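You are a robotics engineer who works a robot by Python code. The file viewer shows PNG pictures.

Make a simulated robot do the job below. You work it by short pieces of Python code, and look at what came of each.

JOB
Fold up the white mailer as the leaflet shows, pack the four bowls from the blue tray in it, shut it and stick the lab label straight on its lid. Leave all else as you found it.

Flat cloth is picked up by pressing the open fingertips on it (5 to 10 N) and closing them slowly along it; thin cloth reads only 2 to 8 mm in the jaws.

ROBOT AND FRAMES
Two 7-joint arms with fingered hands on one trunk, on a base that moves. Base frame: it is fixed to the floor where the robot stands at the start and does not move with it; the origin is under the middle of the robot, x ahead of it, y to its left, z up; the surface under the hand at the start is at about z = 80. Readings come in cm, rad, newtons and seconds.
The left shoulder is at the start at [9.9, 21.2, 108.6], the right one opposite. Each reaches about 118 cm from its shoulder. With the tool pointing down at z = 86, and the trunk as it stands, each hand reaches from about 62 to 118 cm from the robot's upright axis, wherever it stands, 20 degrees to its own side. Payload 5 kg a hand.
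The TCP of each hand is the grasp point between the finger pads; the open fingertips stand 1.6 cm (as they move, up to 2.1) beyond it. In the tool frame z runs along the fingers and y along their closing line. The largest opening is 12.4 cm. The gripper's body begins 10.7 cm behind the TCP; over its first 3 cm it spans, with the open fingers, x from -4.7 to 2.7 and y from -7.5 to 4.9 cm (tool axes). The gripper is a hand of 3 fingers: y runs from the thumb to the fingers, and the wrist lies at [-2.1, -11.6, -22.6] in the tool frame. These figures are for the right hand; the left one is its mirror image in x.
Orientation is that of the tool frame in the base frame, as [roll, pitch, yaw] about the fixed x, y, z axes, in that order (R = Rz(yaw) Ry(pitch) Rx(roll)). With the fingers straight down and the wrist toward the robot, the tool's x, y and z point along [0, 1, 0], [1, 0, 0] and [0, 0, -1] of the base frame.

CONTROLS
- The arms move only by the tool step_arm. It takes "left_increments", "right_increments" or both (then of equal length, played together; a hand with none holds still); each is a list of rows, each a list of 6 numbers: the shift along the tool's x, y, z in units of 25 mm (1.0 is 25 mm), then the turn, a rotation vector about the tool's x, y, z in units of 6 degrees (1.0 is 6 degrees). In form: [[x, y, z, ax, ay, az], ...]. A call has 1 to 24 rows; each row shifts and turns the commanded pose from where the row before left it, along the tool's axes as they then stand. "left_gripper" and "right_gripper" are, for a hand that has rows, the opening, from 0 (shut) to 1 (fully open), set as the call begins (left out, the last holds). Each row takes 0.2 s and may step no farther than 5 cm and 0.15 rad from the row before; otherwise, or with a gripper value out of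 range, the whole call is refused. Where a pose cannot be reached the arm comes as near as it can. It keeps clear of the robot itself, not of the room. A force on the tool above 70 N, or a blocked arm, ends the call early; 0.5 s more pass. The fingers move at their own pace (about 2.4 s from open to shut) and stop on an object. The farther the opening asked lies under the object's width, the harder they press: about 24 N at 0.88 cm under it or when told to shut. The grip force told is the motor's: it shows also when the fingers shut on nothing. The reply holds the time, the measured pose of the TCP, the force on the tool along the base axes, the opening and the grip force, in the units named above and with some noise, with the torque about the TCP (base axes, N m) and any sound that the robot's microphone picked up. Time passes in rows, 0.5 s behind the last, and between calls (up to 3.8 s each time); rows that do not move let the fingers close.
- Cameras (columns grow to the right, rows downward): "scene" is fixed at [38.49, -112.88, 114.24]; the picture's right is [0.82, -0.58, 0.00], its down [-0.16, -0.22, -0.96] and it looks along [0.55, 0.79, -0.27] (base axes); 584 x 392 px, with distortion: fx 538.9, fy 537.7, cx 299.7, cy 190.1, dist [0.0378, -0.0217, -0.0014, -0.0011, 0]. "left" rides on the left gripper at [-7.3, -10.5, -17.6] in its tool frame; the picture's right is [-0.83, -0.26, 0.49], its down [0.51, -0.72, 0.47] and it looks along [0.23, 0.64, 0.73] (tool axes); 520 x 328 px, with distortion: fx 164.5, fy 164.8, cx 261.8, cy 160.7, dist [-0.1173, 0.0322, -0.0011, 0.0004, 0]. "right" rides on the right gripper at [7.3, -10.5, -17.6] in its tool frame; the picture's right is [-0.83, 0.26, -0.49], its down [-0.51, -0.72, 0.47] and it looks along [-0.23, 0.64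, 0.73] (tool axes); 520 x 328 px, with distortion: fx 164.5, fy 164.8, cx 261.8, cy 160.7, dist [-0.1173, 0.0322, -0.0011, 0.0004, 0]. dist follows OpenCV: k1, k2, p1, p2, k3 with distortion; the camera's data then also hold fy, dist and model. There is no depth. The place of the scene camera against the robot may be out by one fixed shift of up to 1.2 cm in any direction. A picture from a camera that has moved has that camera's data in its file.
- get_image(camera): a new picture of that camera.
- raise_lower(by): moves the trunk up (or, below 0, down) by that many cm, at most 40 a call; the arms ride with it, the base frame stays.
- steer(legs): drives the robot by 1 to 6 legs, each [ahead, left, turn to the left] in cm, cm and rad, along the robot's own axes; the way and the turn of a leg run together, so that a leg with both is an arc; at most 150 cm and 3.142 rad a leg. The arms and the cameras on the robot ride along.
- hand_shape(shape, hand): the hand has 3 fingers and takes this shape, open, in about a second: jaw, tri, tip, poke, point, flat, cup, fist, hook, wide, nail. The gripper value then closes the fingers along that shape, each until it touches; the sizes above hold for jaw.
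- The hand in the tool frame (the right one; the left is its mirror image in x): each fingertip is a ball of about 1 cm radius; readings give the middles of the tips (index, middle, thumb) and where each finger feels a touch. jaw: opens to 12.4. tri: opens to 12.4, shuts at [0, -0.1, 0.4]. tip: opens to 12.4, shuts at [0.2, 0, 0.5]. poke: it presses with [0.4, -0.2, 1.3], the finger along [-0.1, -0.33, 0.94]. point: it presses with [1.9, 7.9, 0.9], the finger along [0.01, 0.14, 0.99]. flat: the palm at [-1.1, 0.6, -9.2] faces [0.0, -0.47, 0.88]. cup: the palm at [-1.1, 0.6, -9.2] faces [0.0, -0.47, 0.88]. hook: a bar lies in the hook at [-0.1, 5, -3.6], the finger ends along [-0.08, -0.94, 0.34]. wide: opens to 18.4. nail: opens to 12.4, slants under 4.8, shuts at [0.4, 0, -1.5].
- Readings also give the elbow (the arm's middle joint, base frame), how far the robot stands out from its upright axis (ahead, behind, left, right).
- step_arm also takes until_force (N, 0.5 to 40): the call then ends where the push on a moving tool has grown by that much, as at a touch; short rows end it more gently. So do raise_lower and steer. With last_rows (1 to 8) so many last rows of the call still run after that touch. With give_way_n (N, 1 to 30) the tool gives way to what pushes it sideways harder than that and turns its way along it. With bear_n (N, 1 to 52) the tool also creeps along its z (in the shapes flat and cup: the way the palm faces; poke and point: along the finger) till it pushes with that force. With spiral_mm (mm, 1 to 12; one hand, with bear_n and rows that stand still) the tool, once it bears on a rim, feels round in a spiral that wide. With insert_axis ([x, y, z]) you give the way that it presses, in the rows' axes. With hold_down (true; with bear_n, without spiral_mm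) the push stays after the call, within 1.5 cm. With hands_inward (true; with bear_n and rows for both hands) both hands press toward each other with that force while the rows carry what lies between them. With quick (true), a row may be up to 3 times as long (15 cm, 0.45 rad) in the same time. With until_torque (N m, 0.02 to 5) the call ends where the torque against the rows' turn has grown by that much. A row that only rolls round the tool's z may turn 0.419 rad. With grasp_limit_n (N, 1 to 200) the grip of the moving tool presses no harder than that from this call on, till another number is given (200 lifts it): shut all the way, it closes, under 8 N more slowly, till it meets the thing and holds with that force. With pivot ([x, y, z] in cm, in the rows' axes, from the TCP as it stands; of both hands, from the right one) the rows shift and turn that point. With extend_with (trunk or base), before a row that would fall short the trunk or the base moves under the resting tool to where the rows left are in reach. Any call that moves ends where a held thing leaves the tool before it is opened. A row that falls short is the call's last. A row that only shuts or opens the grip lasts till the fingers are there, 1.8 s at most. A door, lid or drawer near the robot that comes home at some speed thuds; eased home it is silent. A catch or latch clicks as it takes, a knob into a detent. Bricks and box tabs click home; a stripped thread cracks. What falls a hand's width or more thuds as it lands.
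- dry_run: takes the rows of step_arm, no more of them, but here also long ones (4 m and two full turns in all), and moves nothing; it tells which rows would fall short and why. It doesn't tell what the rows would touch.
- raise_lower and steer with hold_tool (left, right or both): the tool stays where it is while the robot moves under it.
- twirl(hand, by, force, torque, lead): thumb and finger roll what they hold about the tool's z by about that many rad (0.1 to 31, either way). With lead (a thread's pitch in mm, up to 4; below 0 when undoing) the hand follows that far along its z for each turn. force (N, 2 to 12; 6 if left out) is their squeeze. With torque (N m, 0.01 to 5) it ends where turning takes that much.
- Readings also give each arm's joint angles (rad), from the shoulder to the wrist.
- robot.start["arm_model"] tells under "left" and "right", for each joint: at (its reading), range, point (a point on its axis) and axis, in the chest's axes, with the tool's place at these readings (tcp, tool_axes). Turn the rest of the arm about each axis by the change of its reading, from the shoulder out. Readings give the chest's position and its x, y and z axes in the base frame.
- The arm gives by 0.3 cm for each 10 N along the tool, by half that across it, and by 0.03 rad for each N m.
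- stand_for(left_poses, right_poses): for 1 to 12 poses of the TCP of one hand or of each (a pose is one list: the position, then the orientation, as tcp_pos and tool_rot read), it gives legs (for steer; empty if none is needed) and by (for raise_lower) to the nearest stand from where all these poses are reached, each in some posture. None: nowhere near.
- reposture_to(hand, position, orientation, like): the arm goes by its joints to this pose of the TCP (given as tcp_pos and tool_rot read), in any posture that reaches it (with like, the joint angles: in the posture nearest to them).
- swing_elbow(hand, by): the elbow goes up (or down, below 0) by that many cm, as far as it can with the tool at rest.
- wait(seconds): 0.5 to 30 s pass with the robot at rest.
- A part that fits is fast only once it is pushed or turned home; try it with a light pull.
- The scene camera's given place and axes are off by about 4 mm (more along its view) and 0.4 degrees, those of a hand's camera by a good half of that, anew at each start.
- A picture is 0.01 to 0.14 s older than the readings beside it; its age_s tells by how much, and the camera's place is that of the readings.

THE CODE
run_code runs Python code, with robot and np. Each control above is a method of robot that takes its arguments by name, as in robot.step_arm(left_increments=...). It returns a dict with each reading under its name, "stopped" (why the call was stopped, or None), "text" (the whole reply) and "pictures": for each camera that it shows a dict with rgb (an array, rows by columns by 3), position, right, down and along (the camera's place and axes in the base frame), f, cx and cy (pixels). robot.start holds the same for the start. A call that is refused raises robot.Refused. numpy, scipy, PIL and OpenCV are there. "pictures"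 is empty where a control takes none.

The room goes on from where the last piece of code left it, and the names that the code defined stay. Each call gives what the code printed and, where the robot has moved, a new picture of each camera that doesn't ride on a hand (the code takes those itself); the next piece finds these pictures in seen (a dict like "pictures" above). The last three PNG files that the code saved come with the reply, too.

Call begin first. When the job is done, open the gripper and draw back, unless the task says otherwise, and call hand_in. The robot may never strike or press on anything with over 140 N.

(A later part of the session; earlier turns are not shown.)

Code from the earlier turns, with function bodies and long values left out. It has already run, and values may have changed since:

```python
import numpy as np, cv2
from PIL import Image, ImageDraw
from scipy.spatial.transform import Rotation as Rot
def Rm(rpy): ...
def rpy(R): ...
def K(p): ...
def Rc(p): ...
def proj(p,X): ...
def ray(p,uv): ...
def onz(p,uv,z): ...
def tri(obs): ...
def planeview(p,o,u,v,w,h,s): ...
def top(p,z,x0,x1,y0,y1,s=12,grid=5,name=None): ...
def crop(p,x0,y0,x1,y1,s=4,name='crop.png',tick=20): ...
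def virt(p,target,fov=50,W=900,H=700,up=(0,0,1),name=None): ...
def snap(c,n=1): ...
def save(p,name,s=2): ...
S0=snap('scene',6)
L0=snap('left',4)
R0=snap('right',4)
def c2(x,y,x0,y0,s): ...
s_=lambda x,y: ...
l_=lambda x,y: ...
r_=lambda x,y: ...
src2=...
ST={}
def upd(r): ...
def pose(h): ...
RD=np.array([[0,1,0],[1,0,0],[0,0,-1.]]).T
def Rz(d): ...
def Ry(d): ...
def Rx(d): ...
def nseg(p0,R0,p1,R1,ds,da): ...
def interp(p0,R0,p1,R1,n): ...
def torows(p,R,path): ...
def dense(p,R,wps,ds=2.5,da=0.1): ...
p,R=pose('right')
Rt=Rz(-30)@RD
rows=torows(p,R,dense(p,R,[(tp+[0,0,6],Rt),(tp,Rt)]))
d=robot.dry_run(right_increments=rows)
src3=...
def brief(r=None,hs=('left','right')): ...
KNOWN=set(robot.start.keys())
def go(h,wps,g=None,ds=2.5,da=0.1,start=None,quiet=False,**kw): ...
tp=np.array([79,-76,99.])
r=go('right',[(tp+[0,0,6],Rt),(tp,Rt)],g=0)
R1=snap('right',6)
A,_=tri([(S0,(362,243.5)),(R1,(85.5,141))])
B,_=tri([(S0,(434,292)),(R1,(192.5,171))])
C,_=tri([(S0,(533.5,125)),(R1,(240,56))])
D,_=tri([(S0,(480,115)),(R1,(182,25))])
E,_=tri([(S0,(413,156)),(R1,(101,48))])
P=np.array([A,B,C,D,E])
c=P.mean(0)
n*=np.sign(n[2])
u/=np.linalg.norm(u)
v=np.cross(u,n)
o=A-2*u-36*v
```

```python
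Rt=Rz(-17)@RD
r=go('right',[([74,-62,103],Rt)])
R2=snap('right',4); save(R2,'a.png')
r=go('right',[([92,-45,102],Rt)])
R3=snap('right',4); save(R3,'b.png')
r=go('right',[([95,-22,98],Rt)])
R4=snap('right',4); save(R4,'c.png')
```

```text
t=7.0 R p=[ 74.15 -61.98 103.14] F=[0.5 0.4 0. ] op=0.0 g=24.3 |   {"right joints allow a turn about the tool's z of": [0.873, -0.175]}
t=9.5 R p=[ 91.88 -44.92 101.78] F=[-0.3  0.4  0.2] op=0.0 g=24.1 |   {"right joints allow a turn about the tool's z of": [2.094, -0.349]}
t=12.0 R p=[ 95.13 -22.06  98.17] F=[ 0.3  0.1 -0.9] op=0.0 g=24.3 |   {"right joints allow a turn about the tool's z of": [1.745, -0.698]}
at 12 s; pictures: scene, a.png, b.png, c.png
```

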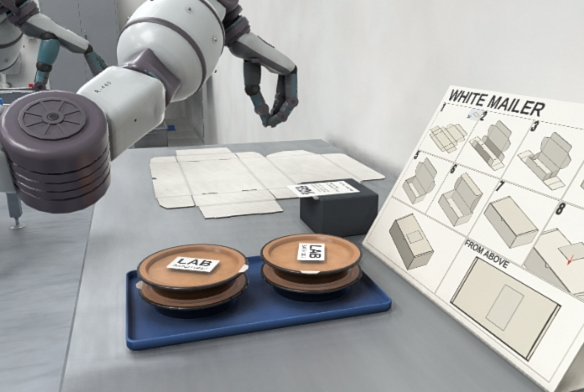

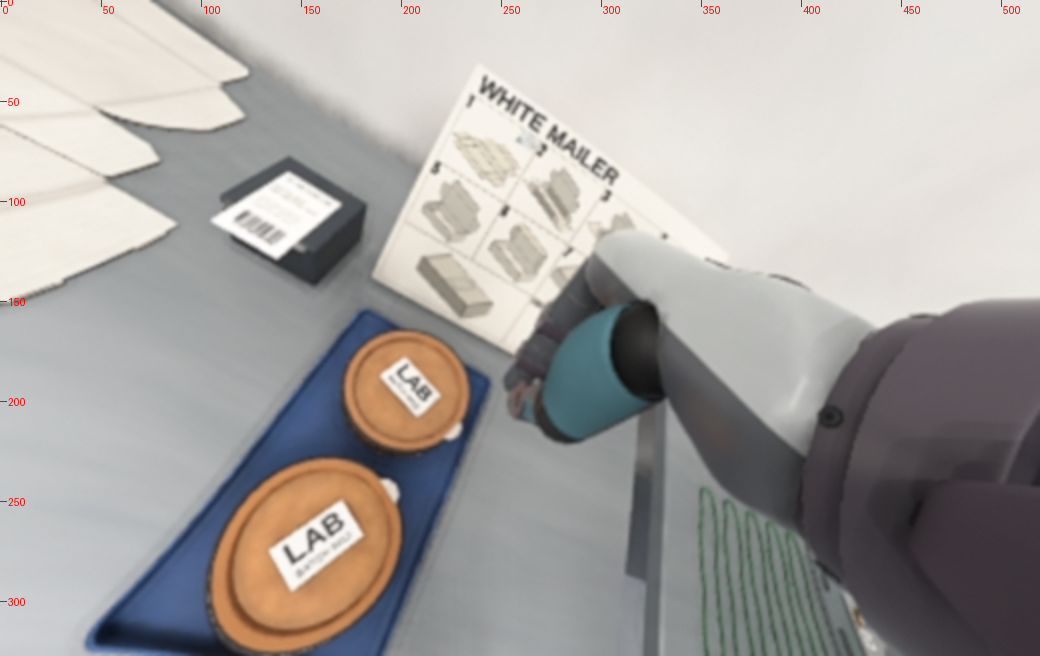

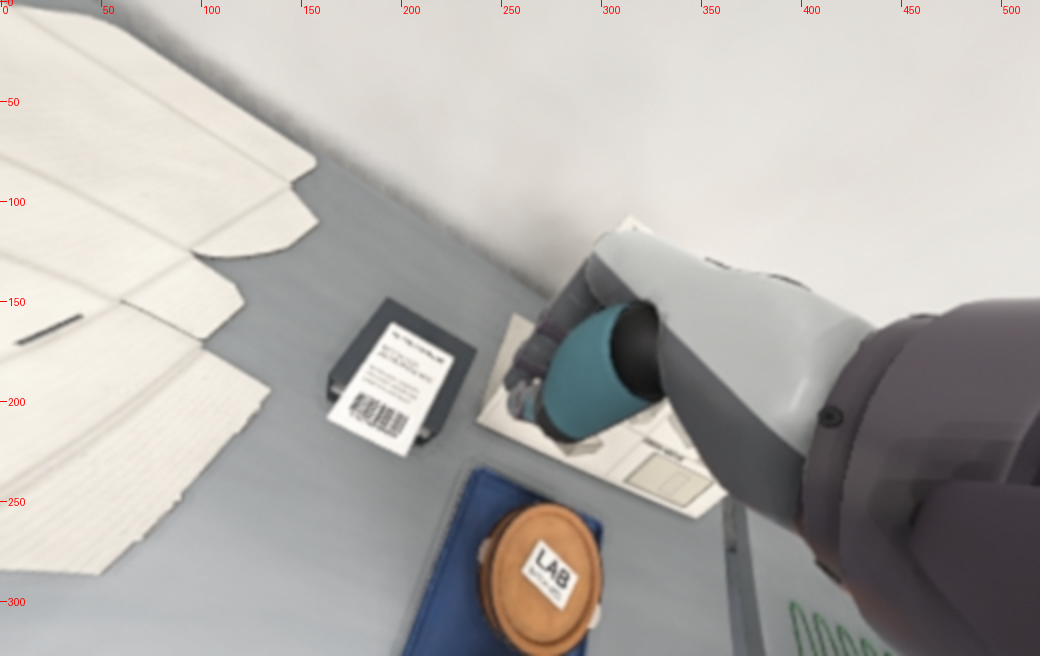

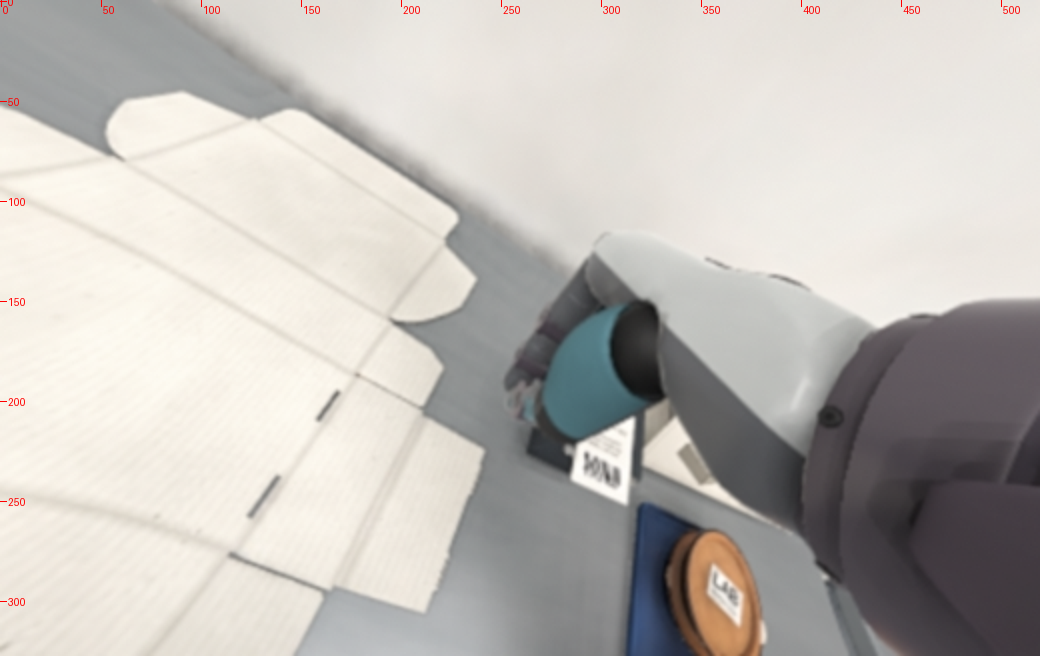

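```python
src4 = r'''
HW=-17.4
RW=Rz(HW).T   # base -> W
def camW(p):
    q=dict(p)
    for k in('position','right','down','along'): q[k]=RW@np.array(p[k],float)
    return q
def snap(c,n=3):
    ps=[robot.get_image(camera=c)['pictures'][c] for i in range(n)]
    p=dict(ps[-1])
    if n>1:
        p['rgb']=np.mean([q['rgb'].astype(float) for q in ps],0).round().astype(np.uint8)
        for k in('position','right','down','along'): p[k]=np.mean([q[k] for q in ps],0)
    return camW(p)
def pose(h): return RW@np.array(ST[h+'_tcp_pos'],float),RW@Rm(ST[h+'_tool_rot'])
def force(h): return RW@np.array(ST[h+'_ft_force'],float)
def tips(h):
    p,R=pose(h); return p+np.array(ST[h+'_fingertips'])@R.T
def brief(r=None,hs=('left','right')):
    s=''
    for h in hs:
        s+=f"{h[0].upper()} p={pose(h)[0]} F={force(h).round(1)} op={ST[h+'_opening']} g={ST[h+'_grasp_force']} | "
    ex={k:v for k,v in (r or {}).items() if k not in KNOWN and 'allow a turn' not in k}
    print(f"t={ST['t']}",s,'STOP:'+str(r['stopped']) if r and r['stopped'] else '',ex if ex else '')
'''
open('lib4.py','w').write(src4); exec(src4)
S0,L0,R0,R1,R2,R3,R4=[camW(p) for p in (S0,L0,R0,R1,R2,R3,R4)]
def enh(im,lo=150,hi=255): return np.clip((im.astype(float)-lo)/(hi-lo)*255,0,255).astype(np.uint8)
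top(R4,80.2,65,140,-20,50,14,5,'a.png');
top(R0,80.2,55,140,-10,85,11,5,'b.png');
top(R3,80.2,65,140,-45,25,14,5,'c.png');
```

```text
at 12 s; pictures: a.png, b.png, c.png
```

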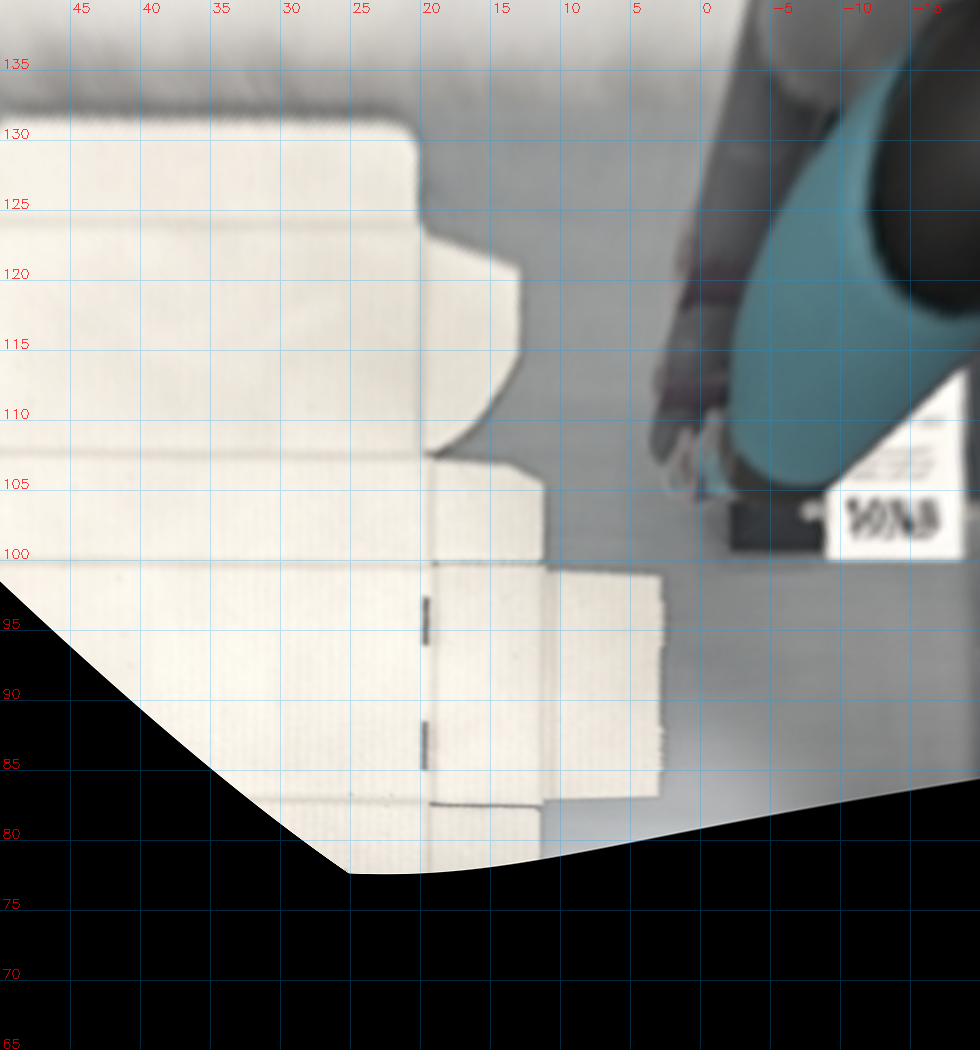

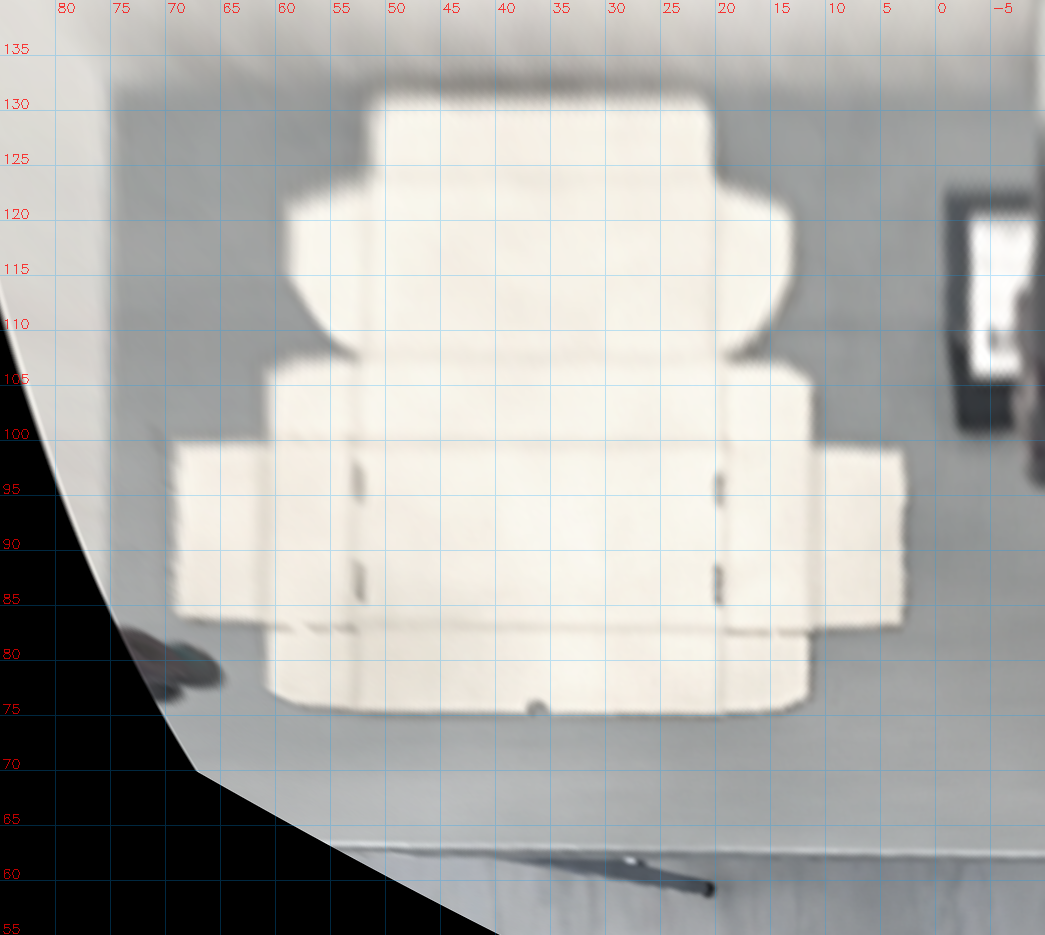

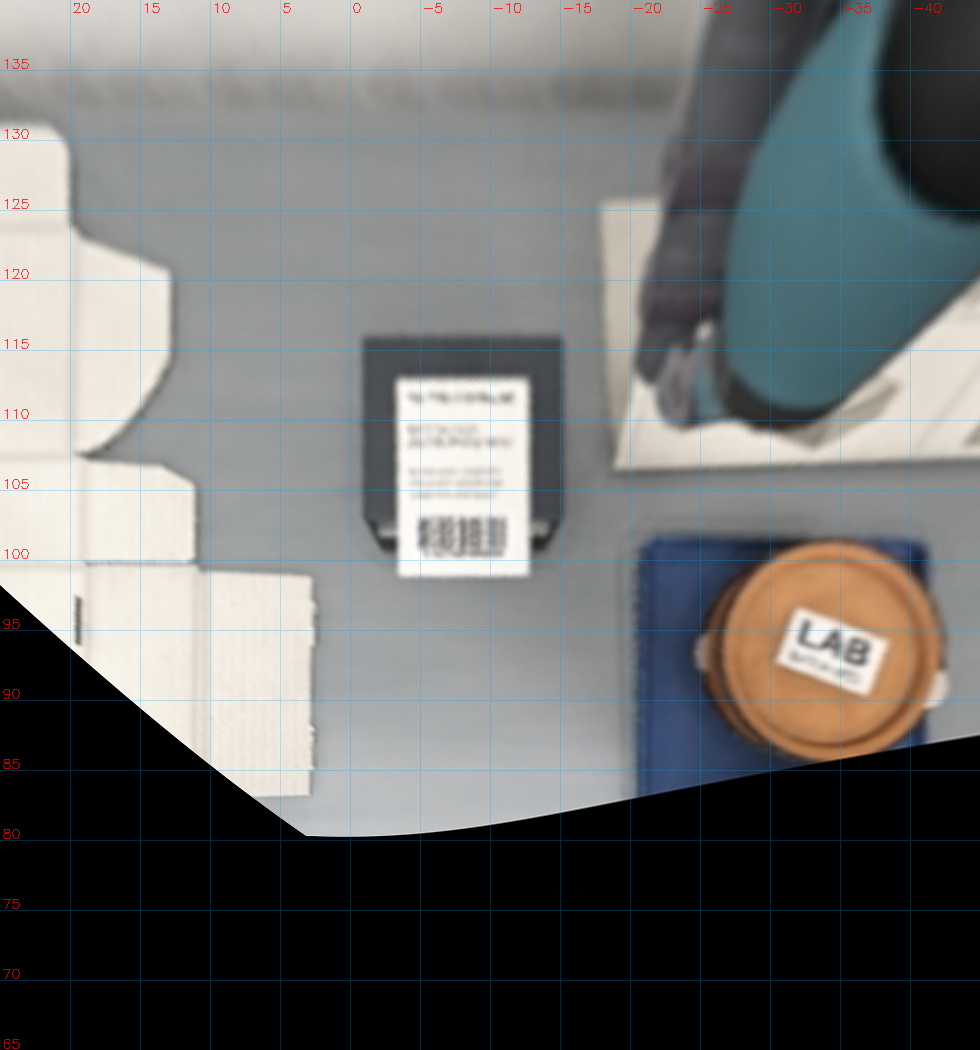

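```python
r=go('right',[(RW@np.array([76,-22,104]),RW@RD)],g=1)
r=go('left',[(RW@np.array([76,22,104]),RW@RD)])
tb=RW.T@np.array([2,36,0]); x,y,h=ST['robot x, y, heading']
r=upd(robot.steer(legs=[[tb[0]-x,tb[1]-y,0],[0,0,np.radians(HW)-h]])); brief(r)
print(r['text'])
La=snap('left');Ra=snap('right'); save(La,'a.png'); save(Ra,'b.png')
```

```text
t=14.1 R p=[ 78.94   1.69 104.19] F=[ 0.3 -0.   0.2] op=11.69 g=0.0 |   
t=16.3 L p=[ 65.98  43.65 104.04] F=[0.5 0.9 1.1] op=12.37 g=0.1 |   
t=21.4 L p=[ 77.46  59.04 103.98] F=[0.4 0.8 0.2] op=12.37 g=0.0 | R p=[ 77.44  14.95 104.13] F=[-0.3 -0.1 -0.5] op=12.18 g=0.0 |   
t: 21.4
left_tcp_pos: [91.57, 33.18, 103.98]
left_tool_rot: [-3.14, 0.001, 1.274]
left_ft_force: [0.6, 0.7, 0.2]
left_wrist_torque: [-0.03, -0.01, 0.05]
left_opening: 12.37
left_grasp_force: 0.0
left_shape: jaw
left_fingertips: [[-0.96, 7.06, 0.32], [1.52, 7.1, 0.44], [0.01, -7.17, 0.14]]
left_joint angles: [1.986, 0.857, -0.88, 1.955, 1.073, -1.731, 0.864]
left_elbow: [69.81, 74.51, 103.55]
right_tcp_pos: [78.37, -8.89, 104.13]
right_tool_rot: [3.135, 0.003, 1.271]
right_ft_force: [-0.3, 0.0, -0.5]
right_wrist_torque: [-0.01, 0.0, 0.0]
right_opening: 12.18
right_grasp_force: 0.0
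right_shape: jaw
right_fingertips: [[0.84, 7.12, 0.39], [-1.57, 7.24, 0.47], [-0.02, -7.25, 0.18]]
right_joint angles: [1.929, 0.824, -0.796, 1.962, -2.11, 1.782, -2.3]
right_elbow: [38.45, -30.63, 102.1]
trunk travel left (down, up): [-27.4, 28.9]
robot x, y, heading: [12.87, 34.52, -0.3]
stands out: [85.6, 29.7, 65.1, 64.0]
chest position: [20.36, 31.94, 109.74]
chest axes: [[0.7712, -0.2375, -0.5906], [0.2938, 0.9559, -0.0009], [0.5647, -0.1728, 0.807]]
at 21 s; pictures: scene, a.png, b.png
```

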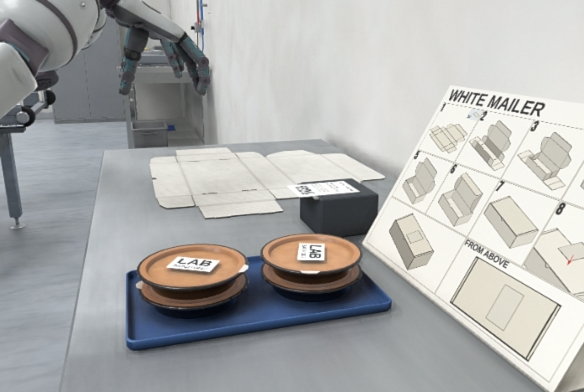

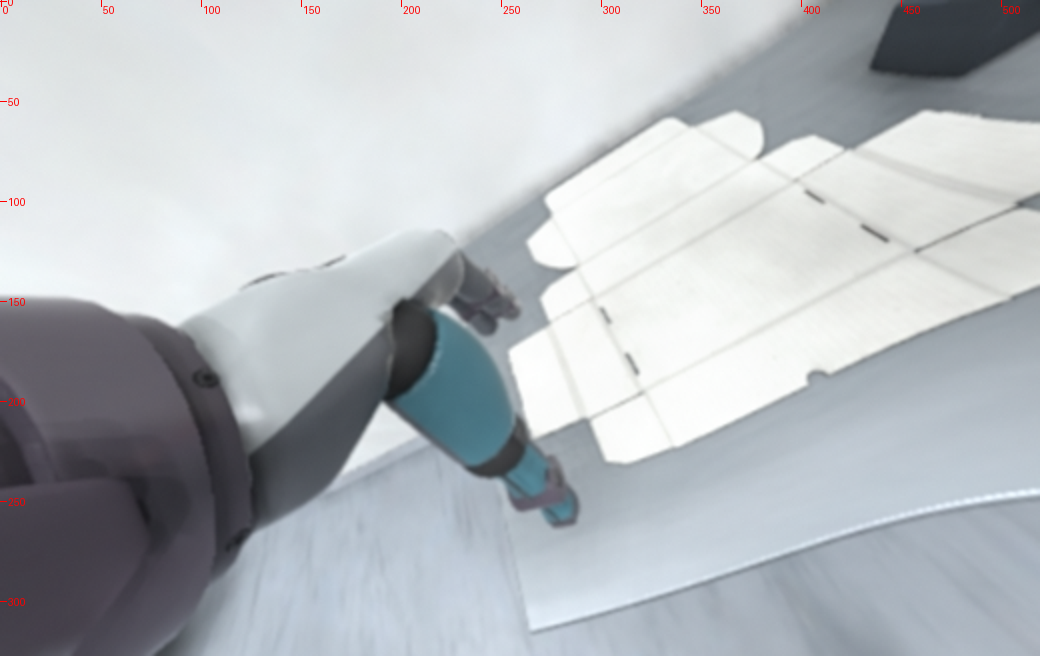

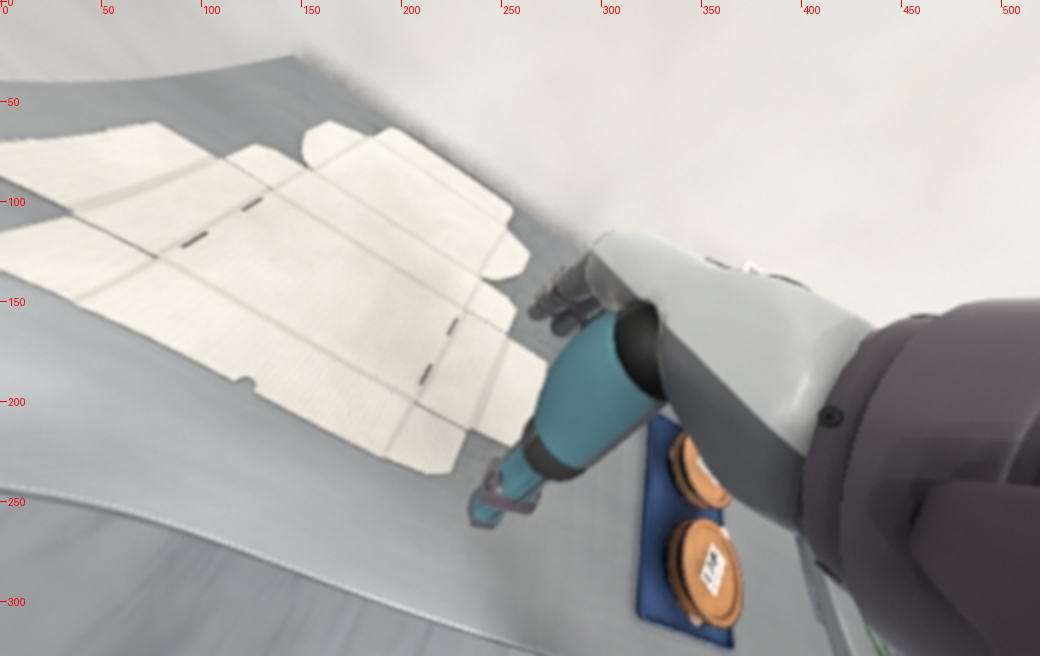

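```python
def grip(h,g,n=1,**kw):
    r=upd(robot.step_arm(**{h+'_increments':[[0]*6]*n,h+'_gripper':g},**kw)); return r
def shape(h,s):
    r=upd(robot.hand_shape(shape=s,hand=h)); return r
r=go('right',[([70,-12,104],RD)])
ims=[]
for s,gs in [('nail',[1,0.38,0.2,0.0]),('poke',[None]),('point',[None]),('hook',[None]),('flat',[None]),('tip',[0.3,0]),('wide',[1,0.5]),('jaw',[0.4,0.1])]:
    r=shape('right',s)
    for g in gs:
        if g is not None: r=grip('right',g,3)
        print(s,g,ST['right_opening'],ST['right_fingertips'],{k:v for k,v in r.items() if k not in KNOWN and 'allow' not in k})
        p=snap('scene',1)
        v=virt(p,pose('right')[0]+[2,0,4],fov=22,W=300,H=330)['rgb'].copy(); cv2.putText(v,f'{s} {g}',(5,320),0,0.6,(255,0,0),2); ims.append(v)
ims+= [np.zeros_like(ims[0])]*(15-len(ims))
Image.fromarray(np.vstack([np.hstack(ims[i:i+5]) for i in (0,5,10)])).save('a.png')
```

```text
t=24.4 R p=[ 70.   -12.13 103.99] F=[-0.7 -0.2  0. ] op=12.18 g=0.1 |   
nail 1 11.72 [[-0.02, 7.1, 0.36], [-1.28, -0.42, -5.57], [-0.02, -7.25, 0.18]] {'left_mean force': [-0.26, 0.1, 0.15], 'right_mean force': [0.13, -0.08, -0.04]}
nail 0.38 4.76 [[0.3, 3.25, -1.45], [-1.28, -0.42, -5.57], [0.32, -3.49, -1.56]] {'left_mean force': [-0.15, -0.03, -0.05], 'right_mean force': [-0.04, -0.09, 0.06]}
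nail 0.2 2.48 [[0.45, 2.19, -1.37], [-1.28, -0.42, -5.57], [0.28, -2.37, -1.63]] {'left_mean force': [0.01, 0.05, -0.14], 'right_mean force': [0.04, 0.19, -0.07]}
nail 0.0 0.0 [[0.76, 0.52, -1.55], [-1.29, -0.54, -6.12], [0.27, -0.86, -1.78]] {'left_mean force': [-0.22, 0.04, -0.17], 'right_mean force': [0.03, 0.05, 0.09]}
poke None 0.0 [[0.33, 0.98, 0.62], [-1.29, -0.42, -5.52], [1.52, -0.05, -4.61]] {}
point None 0.0 [[1.94, 8.26, -0.15], [-1.35, -0.93, -6.33], [2.41, 3.88, -3.27]] {}
hook None 3.99 [[1.14, 4.45, -1.8], [-1.53, 4.9, -1.05], [6.12, 6.13, -5.38]] {}
flat None 11.9 [[1.56, 11.79, -2.91], [-1.53, 12.51, -1.95], [5.33, 6.77, -5.71]] {}
tip 0.3 3.39 [[0.16, 2.86, 0.51], [-1.33, -0.36, -5.73], [-0.12, -2.94, 0.34]] {'left_mean force': [0.0, 0.07, -0.16], 'right_mean force': [-0.13, 0.14, 0.06]}
tip 0 0.0 [[0.43, 0.38, 0.66], [-1.27, -0.32, -6.3], [-0.12, -0.98, 0.32]] {'left_mean force': [-0.07, -0.04, 0.02], 'right_mean force': [0.17, -0.13, 0.09]}
wide 1 18.32 [[0.9, 10.07, -1.91], [-1.63, 10.19, -1.85], [-0.06, -10.16, -1.92]] {'left_mean force': [0.08, 0.02, -0.01], 'right_mean force': [0.17, -0.07, -0.42]}
wide 0.5 9.24 [[0.89, 5.55, 0.47], [-1.51, 5.67, 0.47], [-0.07, -5.66, 0.39]] {'left_mean force': [-0.16, -0.1, 0.0], 'right_mean force': [-0.02, -0.01, -0.11]}
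jaw 0.4 5.02 [[0.77, 3.43, 0.56], [-1.5, 3.48, 0.49], [0.0, -3.55, 0.38]] {'left_mean force': [-0.14, 0.0, 0.02], 'right_mean force': [0.02, -0.02, -0.07]}
jaw 0.1 1.25 [[0.73, 1.6, 0.45], [-1.52, 1.54, 0.41], [0.04, -1.75, 0.4]] {'left_mean force': [-0.03, 0.02, -0.16], 'right_mean force': [0.06, -0.17, 0.02]}
at 57 s; pictures: scene, a.png
```

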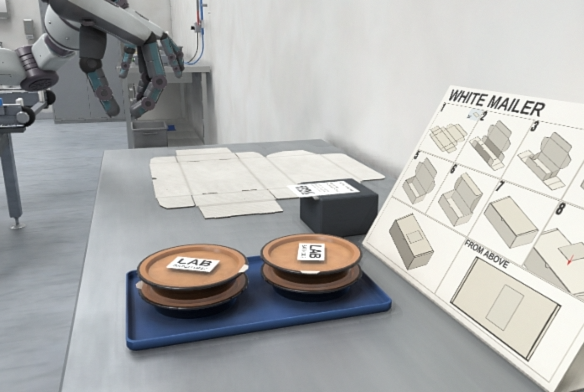

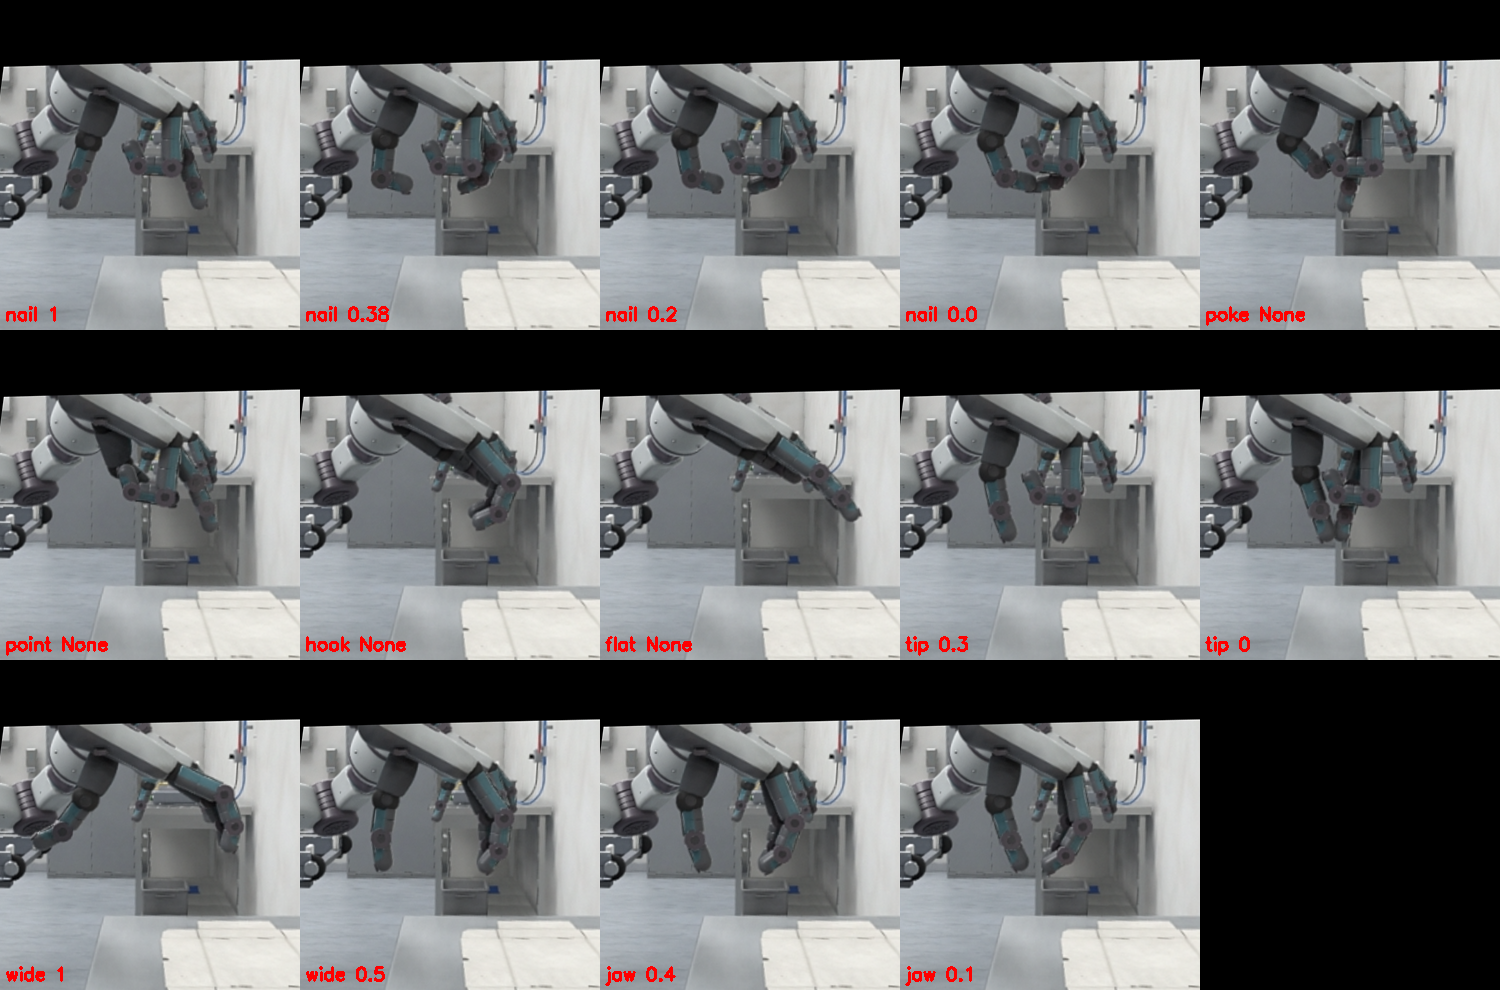

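```python
def dry(h,wps,ds=2.5,da=0.1,start=None):
    p,R=pose(h) if start is None else start
    path=[]
    for q,Q in wps:
        Q=R if Q is None else Q; path.append((np.array(q,float),Q)); R=Q
    p,R=pose(h)
    d=robot.dry_run(**{h+'_increments':torows(p,R,path)}); print(h,d['text'].split('\n')[0:3])
    return d
RL=Rz(-90)@RD; RR=Rz(90)@RD
dry('left',[([88,47,98],Rz(-45)@RD),([92,45,92],RL),([92,45,81.5],RL)])
dry('right',[([74,25,95],RD),([75,25,80],RD),([88,25,86],RD)])
```

```text
left ['every row is in reach', 'left fingertips at the last pose, as now bent (base frame): [[98.2, 8.9, 81.1], [100.6, 8.2, 81.0], [103.4, 22.3, 81.3]]']
right ['every row is in reach', 'right fingertips at the last pose, as now bent (base frame): [[93.2, -2.1, 85.5], [92.6, -4.3, 85.5], [89.8, -1.9, 85.6]]']
at 57 s; pictures: scene
```

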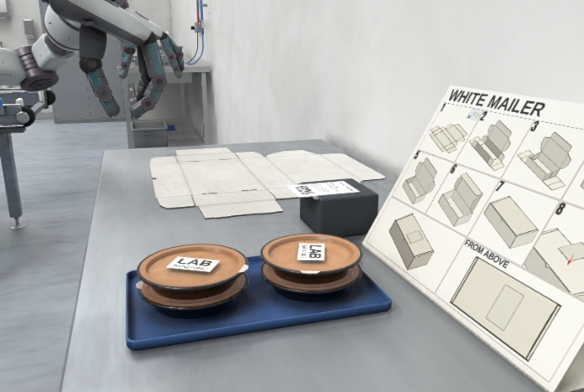

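```python
r=go('left',[([88,47,98],Rz(-45)@RD),([92,46,92],RL),([92,46,84],RL)],g=0.7)
La=snap('left'); save(La,'a.png')
r=go('left',[([92,46,80.5],RL)],ds=0.25,until_force=3)
print(tips('left')); print(r['text'])
```

```text
t=62.1 L p=[91.99 45.92 84.07] F=[ 0.3  0.2 -0.6] op=8.79 g=0.1 |   
t=64.9 L p=[92.01 46.15 81.87] F=[ 0.4 -0.2  1. ] op=8.79 g=0.0 |  STOP:stopped in row 11 (left hand): the force on the tool changed by as much as was asked; the commanded pose now lies on the row's line, as far along as the tool got {'left_touch': [None, [1.07, 5.29, 1.64], None], 'stopped in row 11 (left hand)': "the force on the tool changed by as much as was asked; the commanded pose now lies on the row's line, as far along as the tool got"}
[[91.16 40.95 81.48]
 [93.54 40.93 81.42]
 [92.02 51.6  81.47]]
t: 64.9
left_tcp_pos: [101.6, 16.52, 81.87]
left_tool_rot: [3.137, 0.002, -0.304]
left_ft_force: [0.3, -0.3, 1.0]
left_wrist_torque: [-0.02, -0.03, 0.0]
left_opening: 8.79
left_grasp_force: 0.0
left_shape: jaw
left_fingertips: [[-0.85, 5.19, 0.42], [1.53, 5.21, 0.47], [0.01, -5.46, 0.37]]
left_touch: [-, [1.07, 5.29, 1.64], -]
left_joint angles: [1.854, 0.417, -0.92, 1.07, 1.606, -1.504, -1.042]
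left_elbow: [73.91, 54.96, 94.9]
right_tcp_pos: [63.21, -32.5, 103.98]
right_tool_rot: [-3.138, -0.001, 1.263]
right_ft_force: [0.7, -0.7, -0.7]
right_wrist_torque: [-0.01, 0.03, -0.04]
right_opening: 1.25
right_grasp_force: 0.0
right_shape: jaw
right_fingertips: [[0.73, 1.6, 0.45], [-1.52, 1.54, 0.41], [0.04, -1.75, 0.4]]
right_joint angles: [1.7, 1.368, -0.586, 1.934, -1.803, 1.496, -2.663]
right_elbow: [13.1, -36.59, 105.33]
left joints allow a turn about the tool's z of: [1.047, -4.189]
trunk travel left (down, up): [-27.3, 29.1]
robot x, y, heading: [12.87, 34.5, -0.3]
stands out: [98.0, 29.8, 47.5, 76.2]
chest position: [20.36, 31.85, 109.63]
chest axes: [[0.7706, -0.2375, -0.5915], [0.2946, 0.9556, 0.0], [0.5652, -0.1742, 0.8063]]
stopped in row 11 (left hand): the force on the tool changed by as much as was asked; the commanded pose now lies on the row's line, as far along as the tool got
at 65 s; pictures: scene, a.png
```

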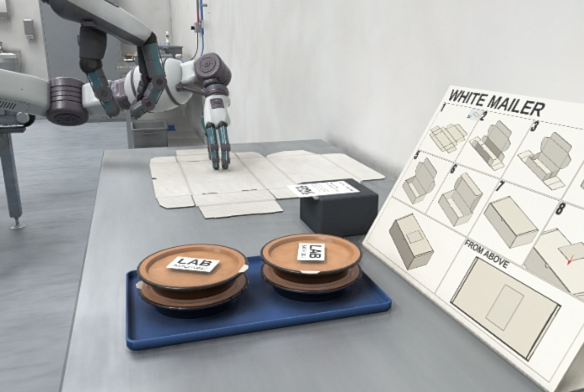

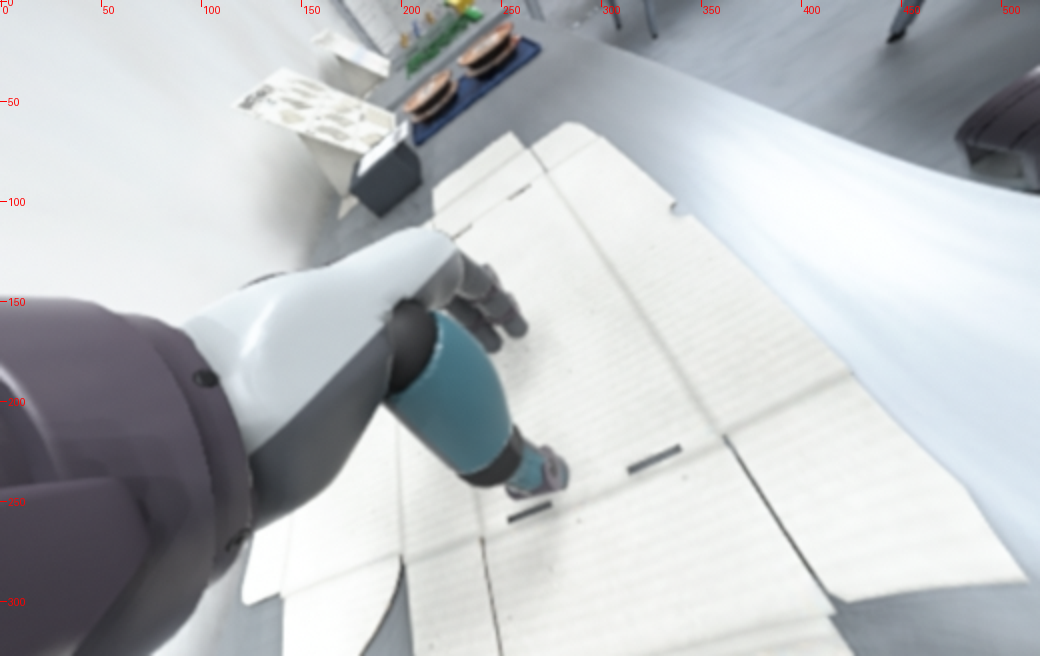

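```python
r=upd(robot.raise_lower(by=8,hold_tool='both')); brief(r); print(ST['chest position'],RW@np.array(ST['left_elbow']),RW@np.array(ST['right_elbow']))
r=upd(robot.step_arm(left_increments=[[0]*6]*6,bear_n=12,hold_down=True)); brief(r)
shape('right','nail')
RN=Ry(-5)@RD
print(RN@np.array([0,1,0]))
r=go('right',[([72,10,98],RN),([75.5,25,90],RN),([75.5,25,83],RN)],g=0.36)
print(tips('right'))
r=go('right',[([75.5,25,79],RN)],ds=0.25,until_force=2.5)
print(tips('right'))
La=snap('left'); save(La,'a.png'); Ra=snap('right'); save(Ra,'b.png')
Sa=snap('scene'); virt(Sa,[77,25,83],fov=14,name='c.png');
```

```text
t=66.8 L p=[91.98 46.14 81.87] F=[0.8 1.1 2.5] op=8.81 g=0.0 | R p=[ 70.02 -12.12 103.94] F=[ 0.1 -0.4 -0.1] op=1.25 g=0.0 |   {'left_touch': [None, [1.2, 5.32, 1.69], None]}
[18.98, 32.41, 117.03] [ 52.76  73.19 100.37] [ 20.29 -31.62 112.65]
t=68.2 L p=[91.93 45.9  81.87] F=[-0.4  0.9 10.7] op=8.72 g=0.0 | R p=[ 69.91 -12.17 104.04] F=[-0.3 -0.3 -0.9] op=1.25 g=0.0 |   {'left_mean force': [0.69, 0.73, 9.45], 'left_still pressing with': 12, 'left_touch': [[-1.44, 5.8, 1.6], [1.08, 5.28, 1.63], [-0.39, -6.24, 1.52]], 'right_mean force': [-0.1, -0.06, -0.28]}
[1.   0.   0.09]
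t=74.2 R p=[75.62 25.08 82.96] F=[-0.6 -0.1  0.3] op=4.48 g=0.0 |   {'left_still pressing with': 12, 'left_touch': [None, [1.08, 5.36, 1.66], [-0.49, -6.18, 1.46]]}
[[78.73 25.4  84.72]
 [74.7  23.77 88.61]
 [72.11 25.41 84.2 ]]
t=77.8 R p=[75.59 24.9  79.64] F=[-0.7 -0.2  0.6] op=4.49 g=0.1 |  STOP:stopped in row 15 (right hand): the force on the tool changed by as much as was asked; the commanded pose now lies on the row's line, as far along as the tool got {'left_still pressing with': 12, 'left_touch': [None, [1.1, 5.16, 1.59], [-0.51, -6.18, 1.51]], 'right_touch': [None, None, [0.26, -3.45, -0.55]], 'stopped in row 15 (right hand)': "the force on the tool changed by as much as was asked; the commanded pose now lies on the row's line, as far along as the tool got"}
[[78.7  25.21 81.4 ]
 [74.68 23.59 85.29]
 [72.16 25.16 81.03]]
at 78 s; pictures: scene, a.png, b.png, c.png
```

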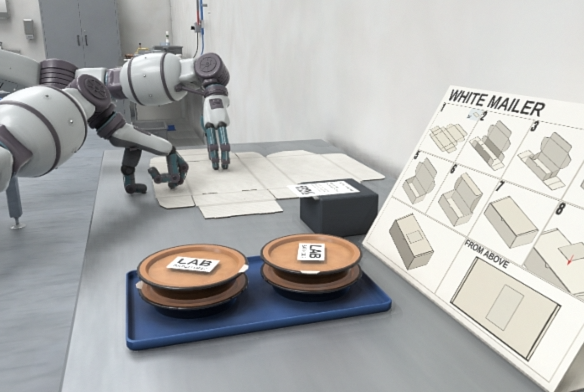

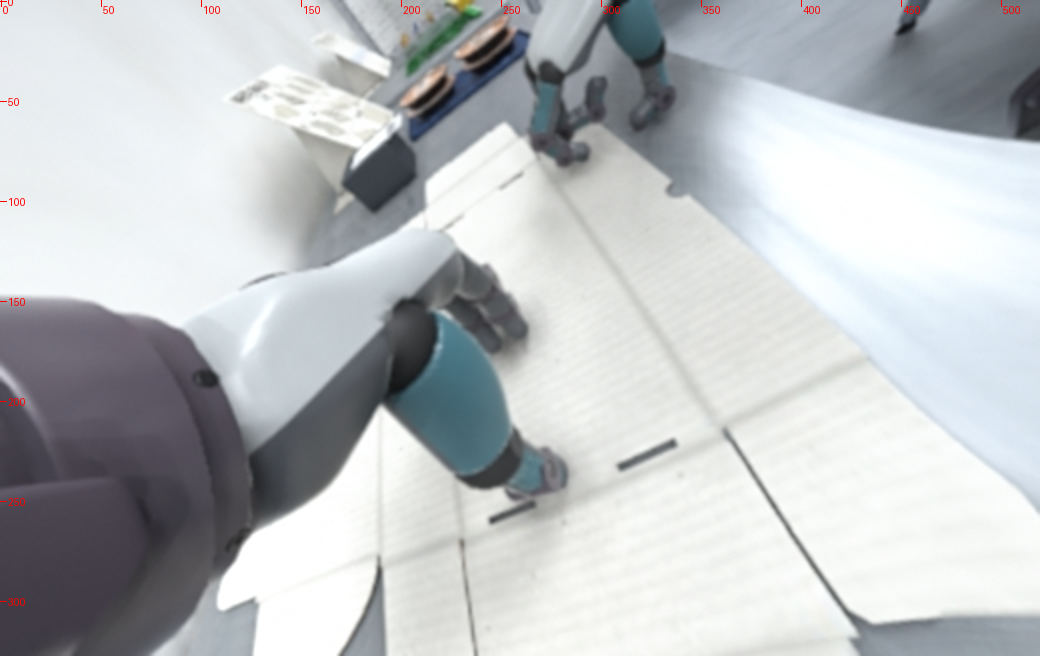

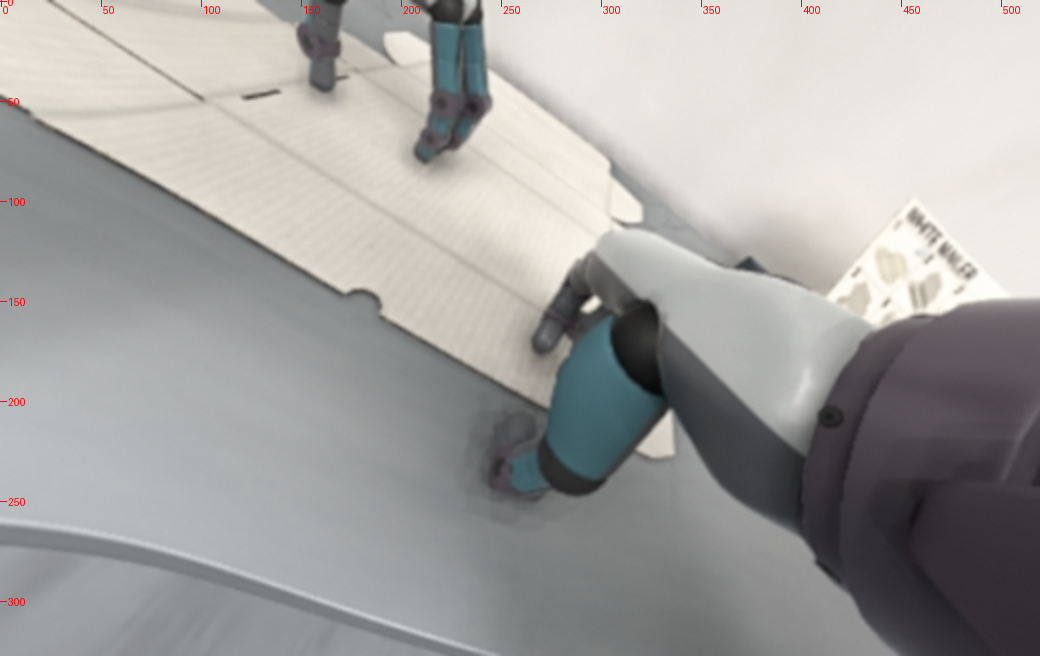

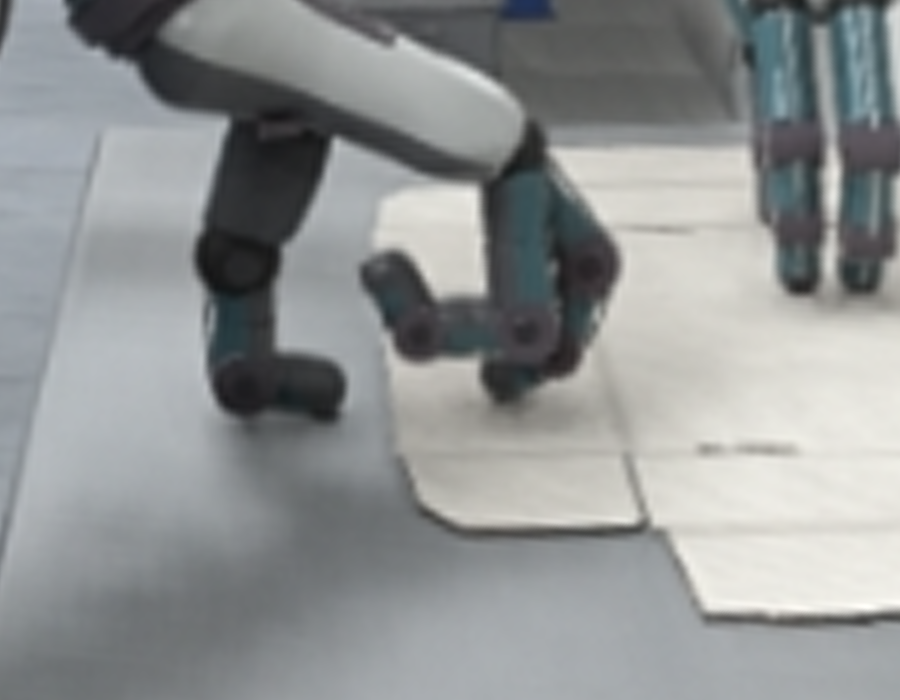

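```python
def touch(h):
    p,R=pose(h); t=ST.get(h+'_touch')
    return [None if q is None else (p+R@np.array(q)).round(2).tolist() for q in t] if t else None
def upd(r):
    if 't' in r:
        for h in('left','right'): ST.pop(h+'_touch',None)
    for k,v in r.items():
        if k!='pictures': ST[k]=v
    return r
def rel(h,d,n=1,g=None,still=0,**kw):
    p,R=pose(h); row=[float(x) for x in R.T@np.array(d,float)/n/2.5]+[0,0,0]
    a={h+'_increments':[row]*n+[[0]*6]*still}
    if g is not None: a[h+'_gripper']=g
    return upd(robot.step_arm(**a,**kw))
def mf(h,r): return (RW@np.array(r.get(h+'_mean force',r[h+'_ft_force']))).round(1)
for i in range(5):
    r=rel('right',[0.7,0,0],3,still=3,bear_n=2.5)
    print(pose('right')[0],tips('right')[2],mf('right',r),mf('left',r),touch('right'),ST['right_touch'] if 'right_touch' in ST else None,r['stopped'])
    if mf('right',r)[0]<-5: break
La=snap('left'); save(La,'a.png'); Ra=snap('right'); save(Ra,'b.png')
Sa=snap('scene'); virt(Sa,[77,25,83],fov=14,name='c.png');
```

```text
[76.24 24.94 79.78] [72.79 25.25 81.15] [-0.3  0.   2.8] [-0.2 -0.2 12.6] [None, None, [72.84, 25.32, 80.05]] [None, None, [0.38, -3.37, -0.56]] None
[76.9  24.92 79.7 ] [73.5  25.31 81.12] [-0.3  0.4  1.4] [ 0.2 -0.  12.4] [None, None, [73.46, 25.24, 79.98]] [None, None, [0.32, -3.4, -0.57]] None
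[77.57 24.96 79.67] [74.06 25.19 80.94] [-4.5 -0.7  3. ] [ 1.  -0.  11.7] [None, None, [74.65, 24.85, 79.92]] [None, None, [-0.11, -2.88, -0.5]] None
[78.24 24.91 79.81] [74.83 25.14 81.19] [-4.3 -1.6  1.1] [ 1.6  0.5 11.7] [None, None, [75.33, 24.83, 80.23]] [None, None, [-0.07, -2.87, -0.67]] None
[79.   24.72 79.72] [75.49 25.01 81.05] [-4.9 -1.4  1.5] [ 1.9  0.3 11.7] [None, None, [76.06, 24.66, 80.0]] [None, None, [-0.06, -2.91, -0.53]] None
at 85 s; pictures: scene, a.png, b.png, c.png
```

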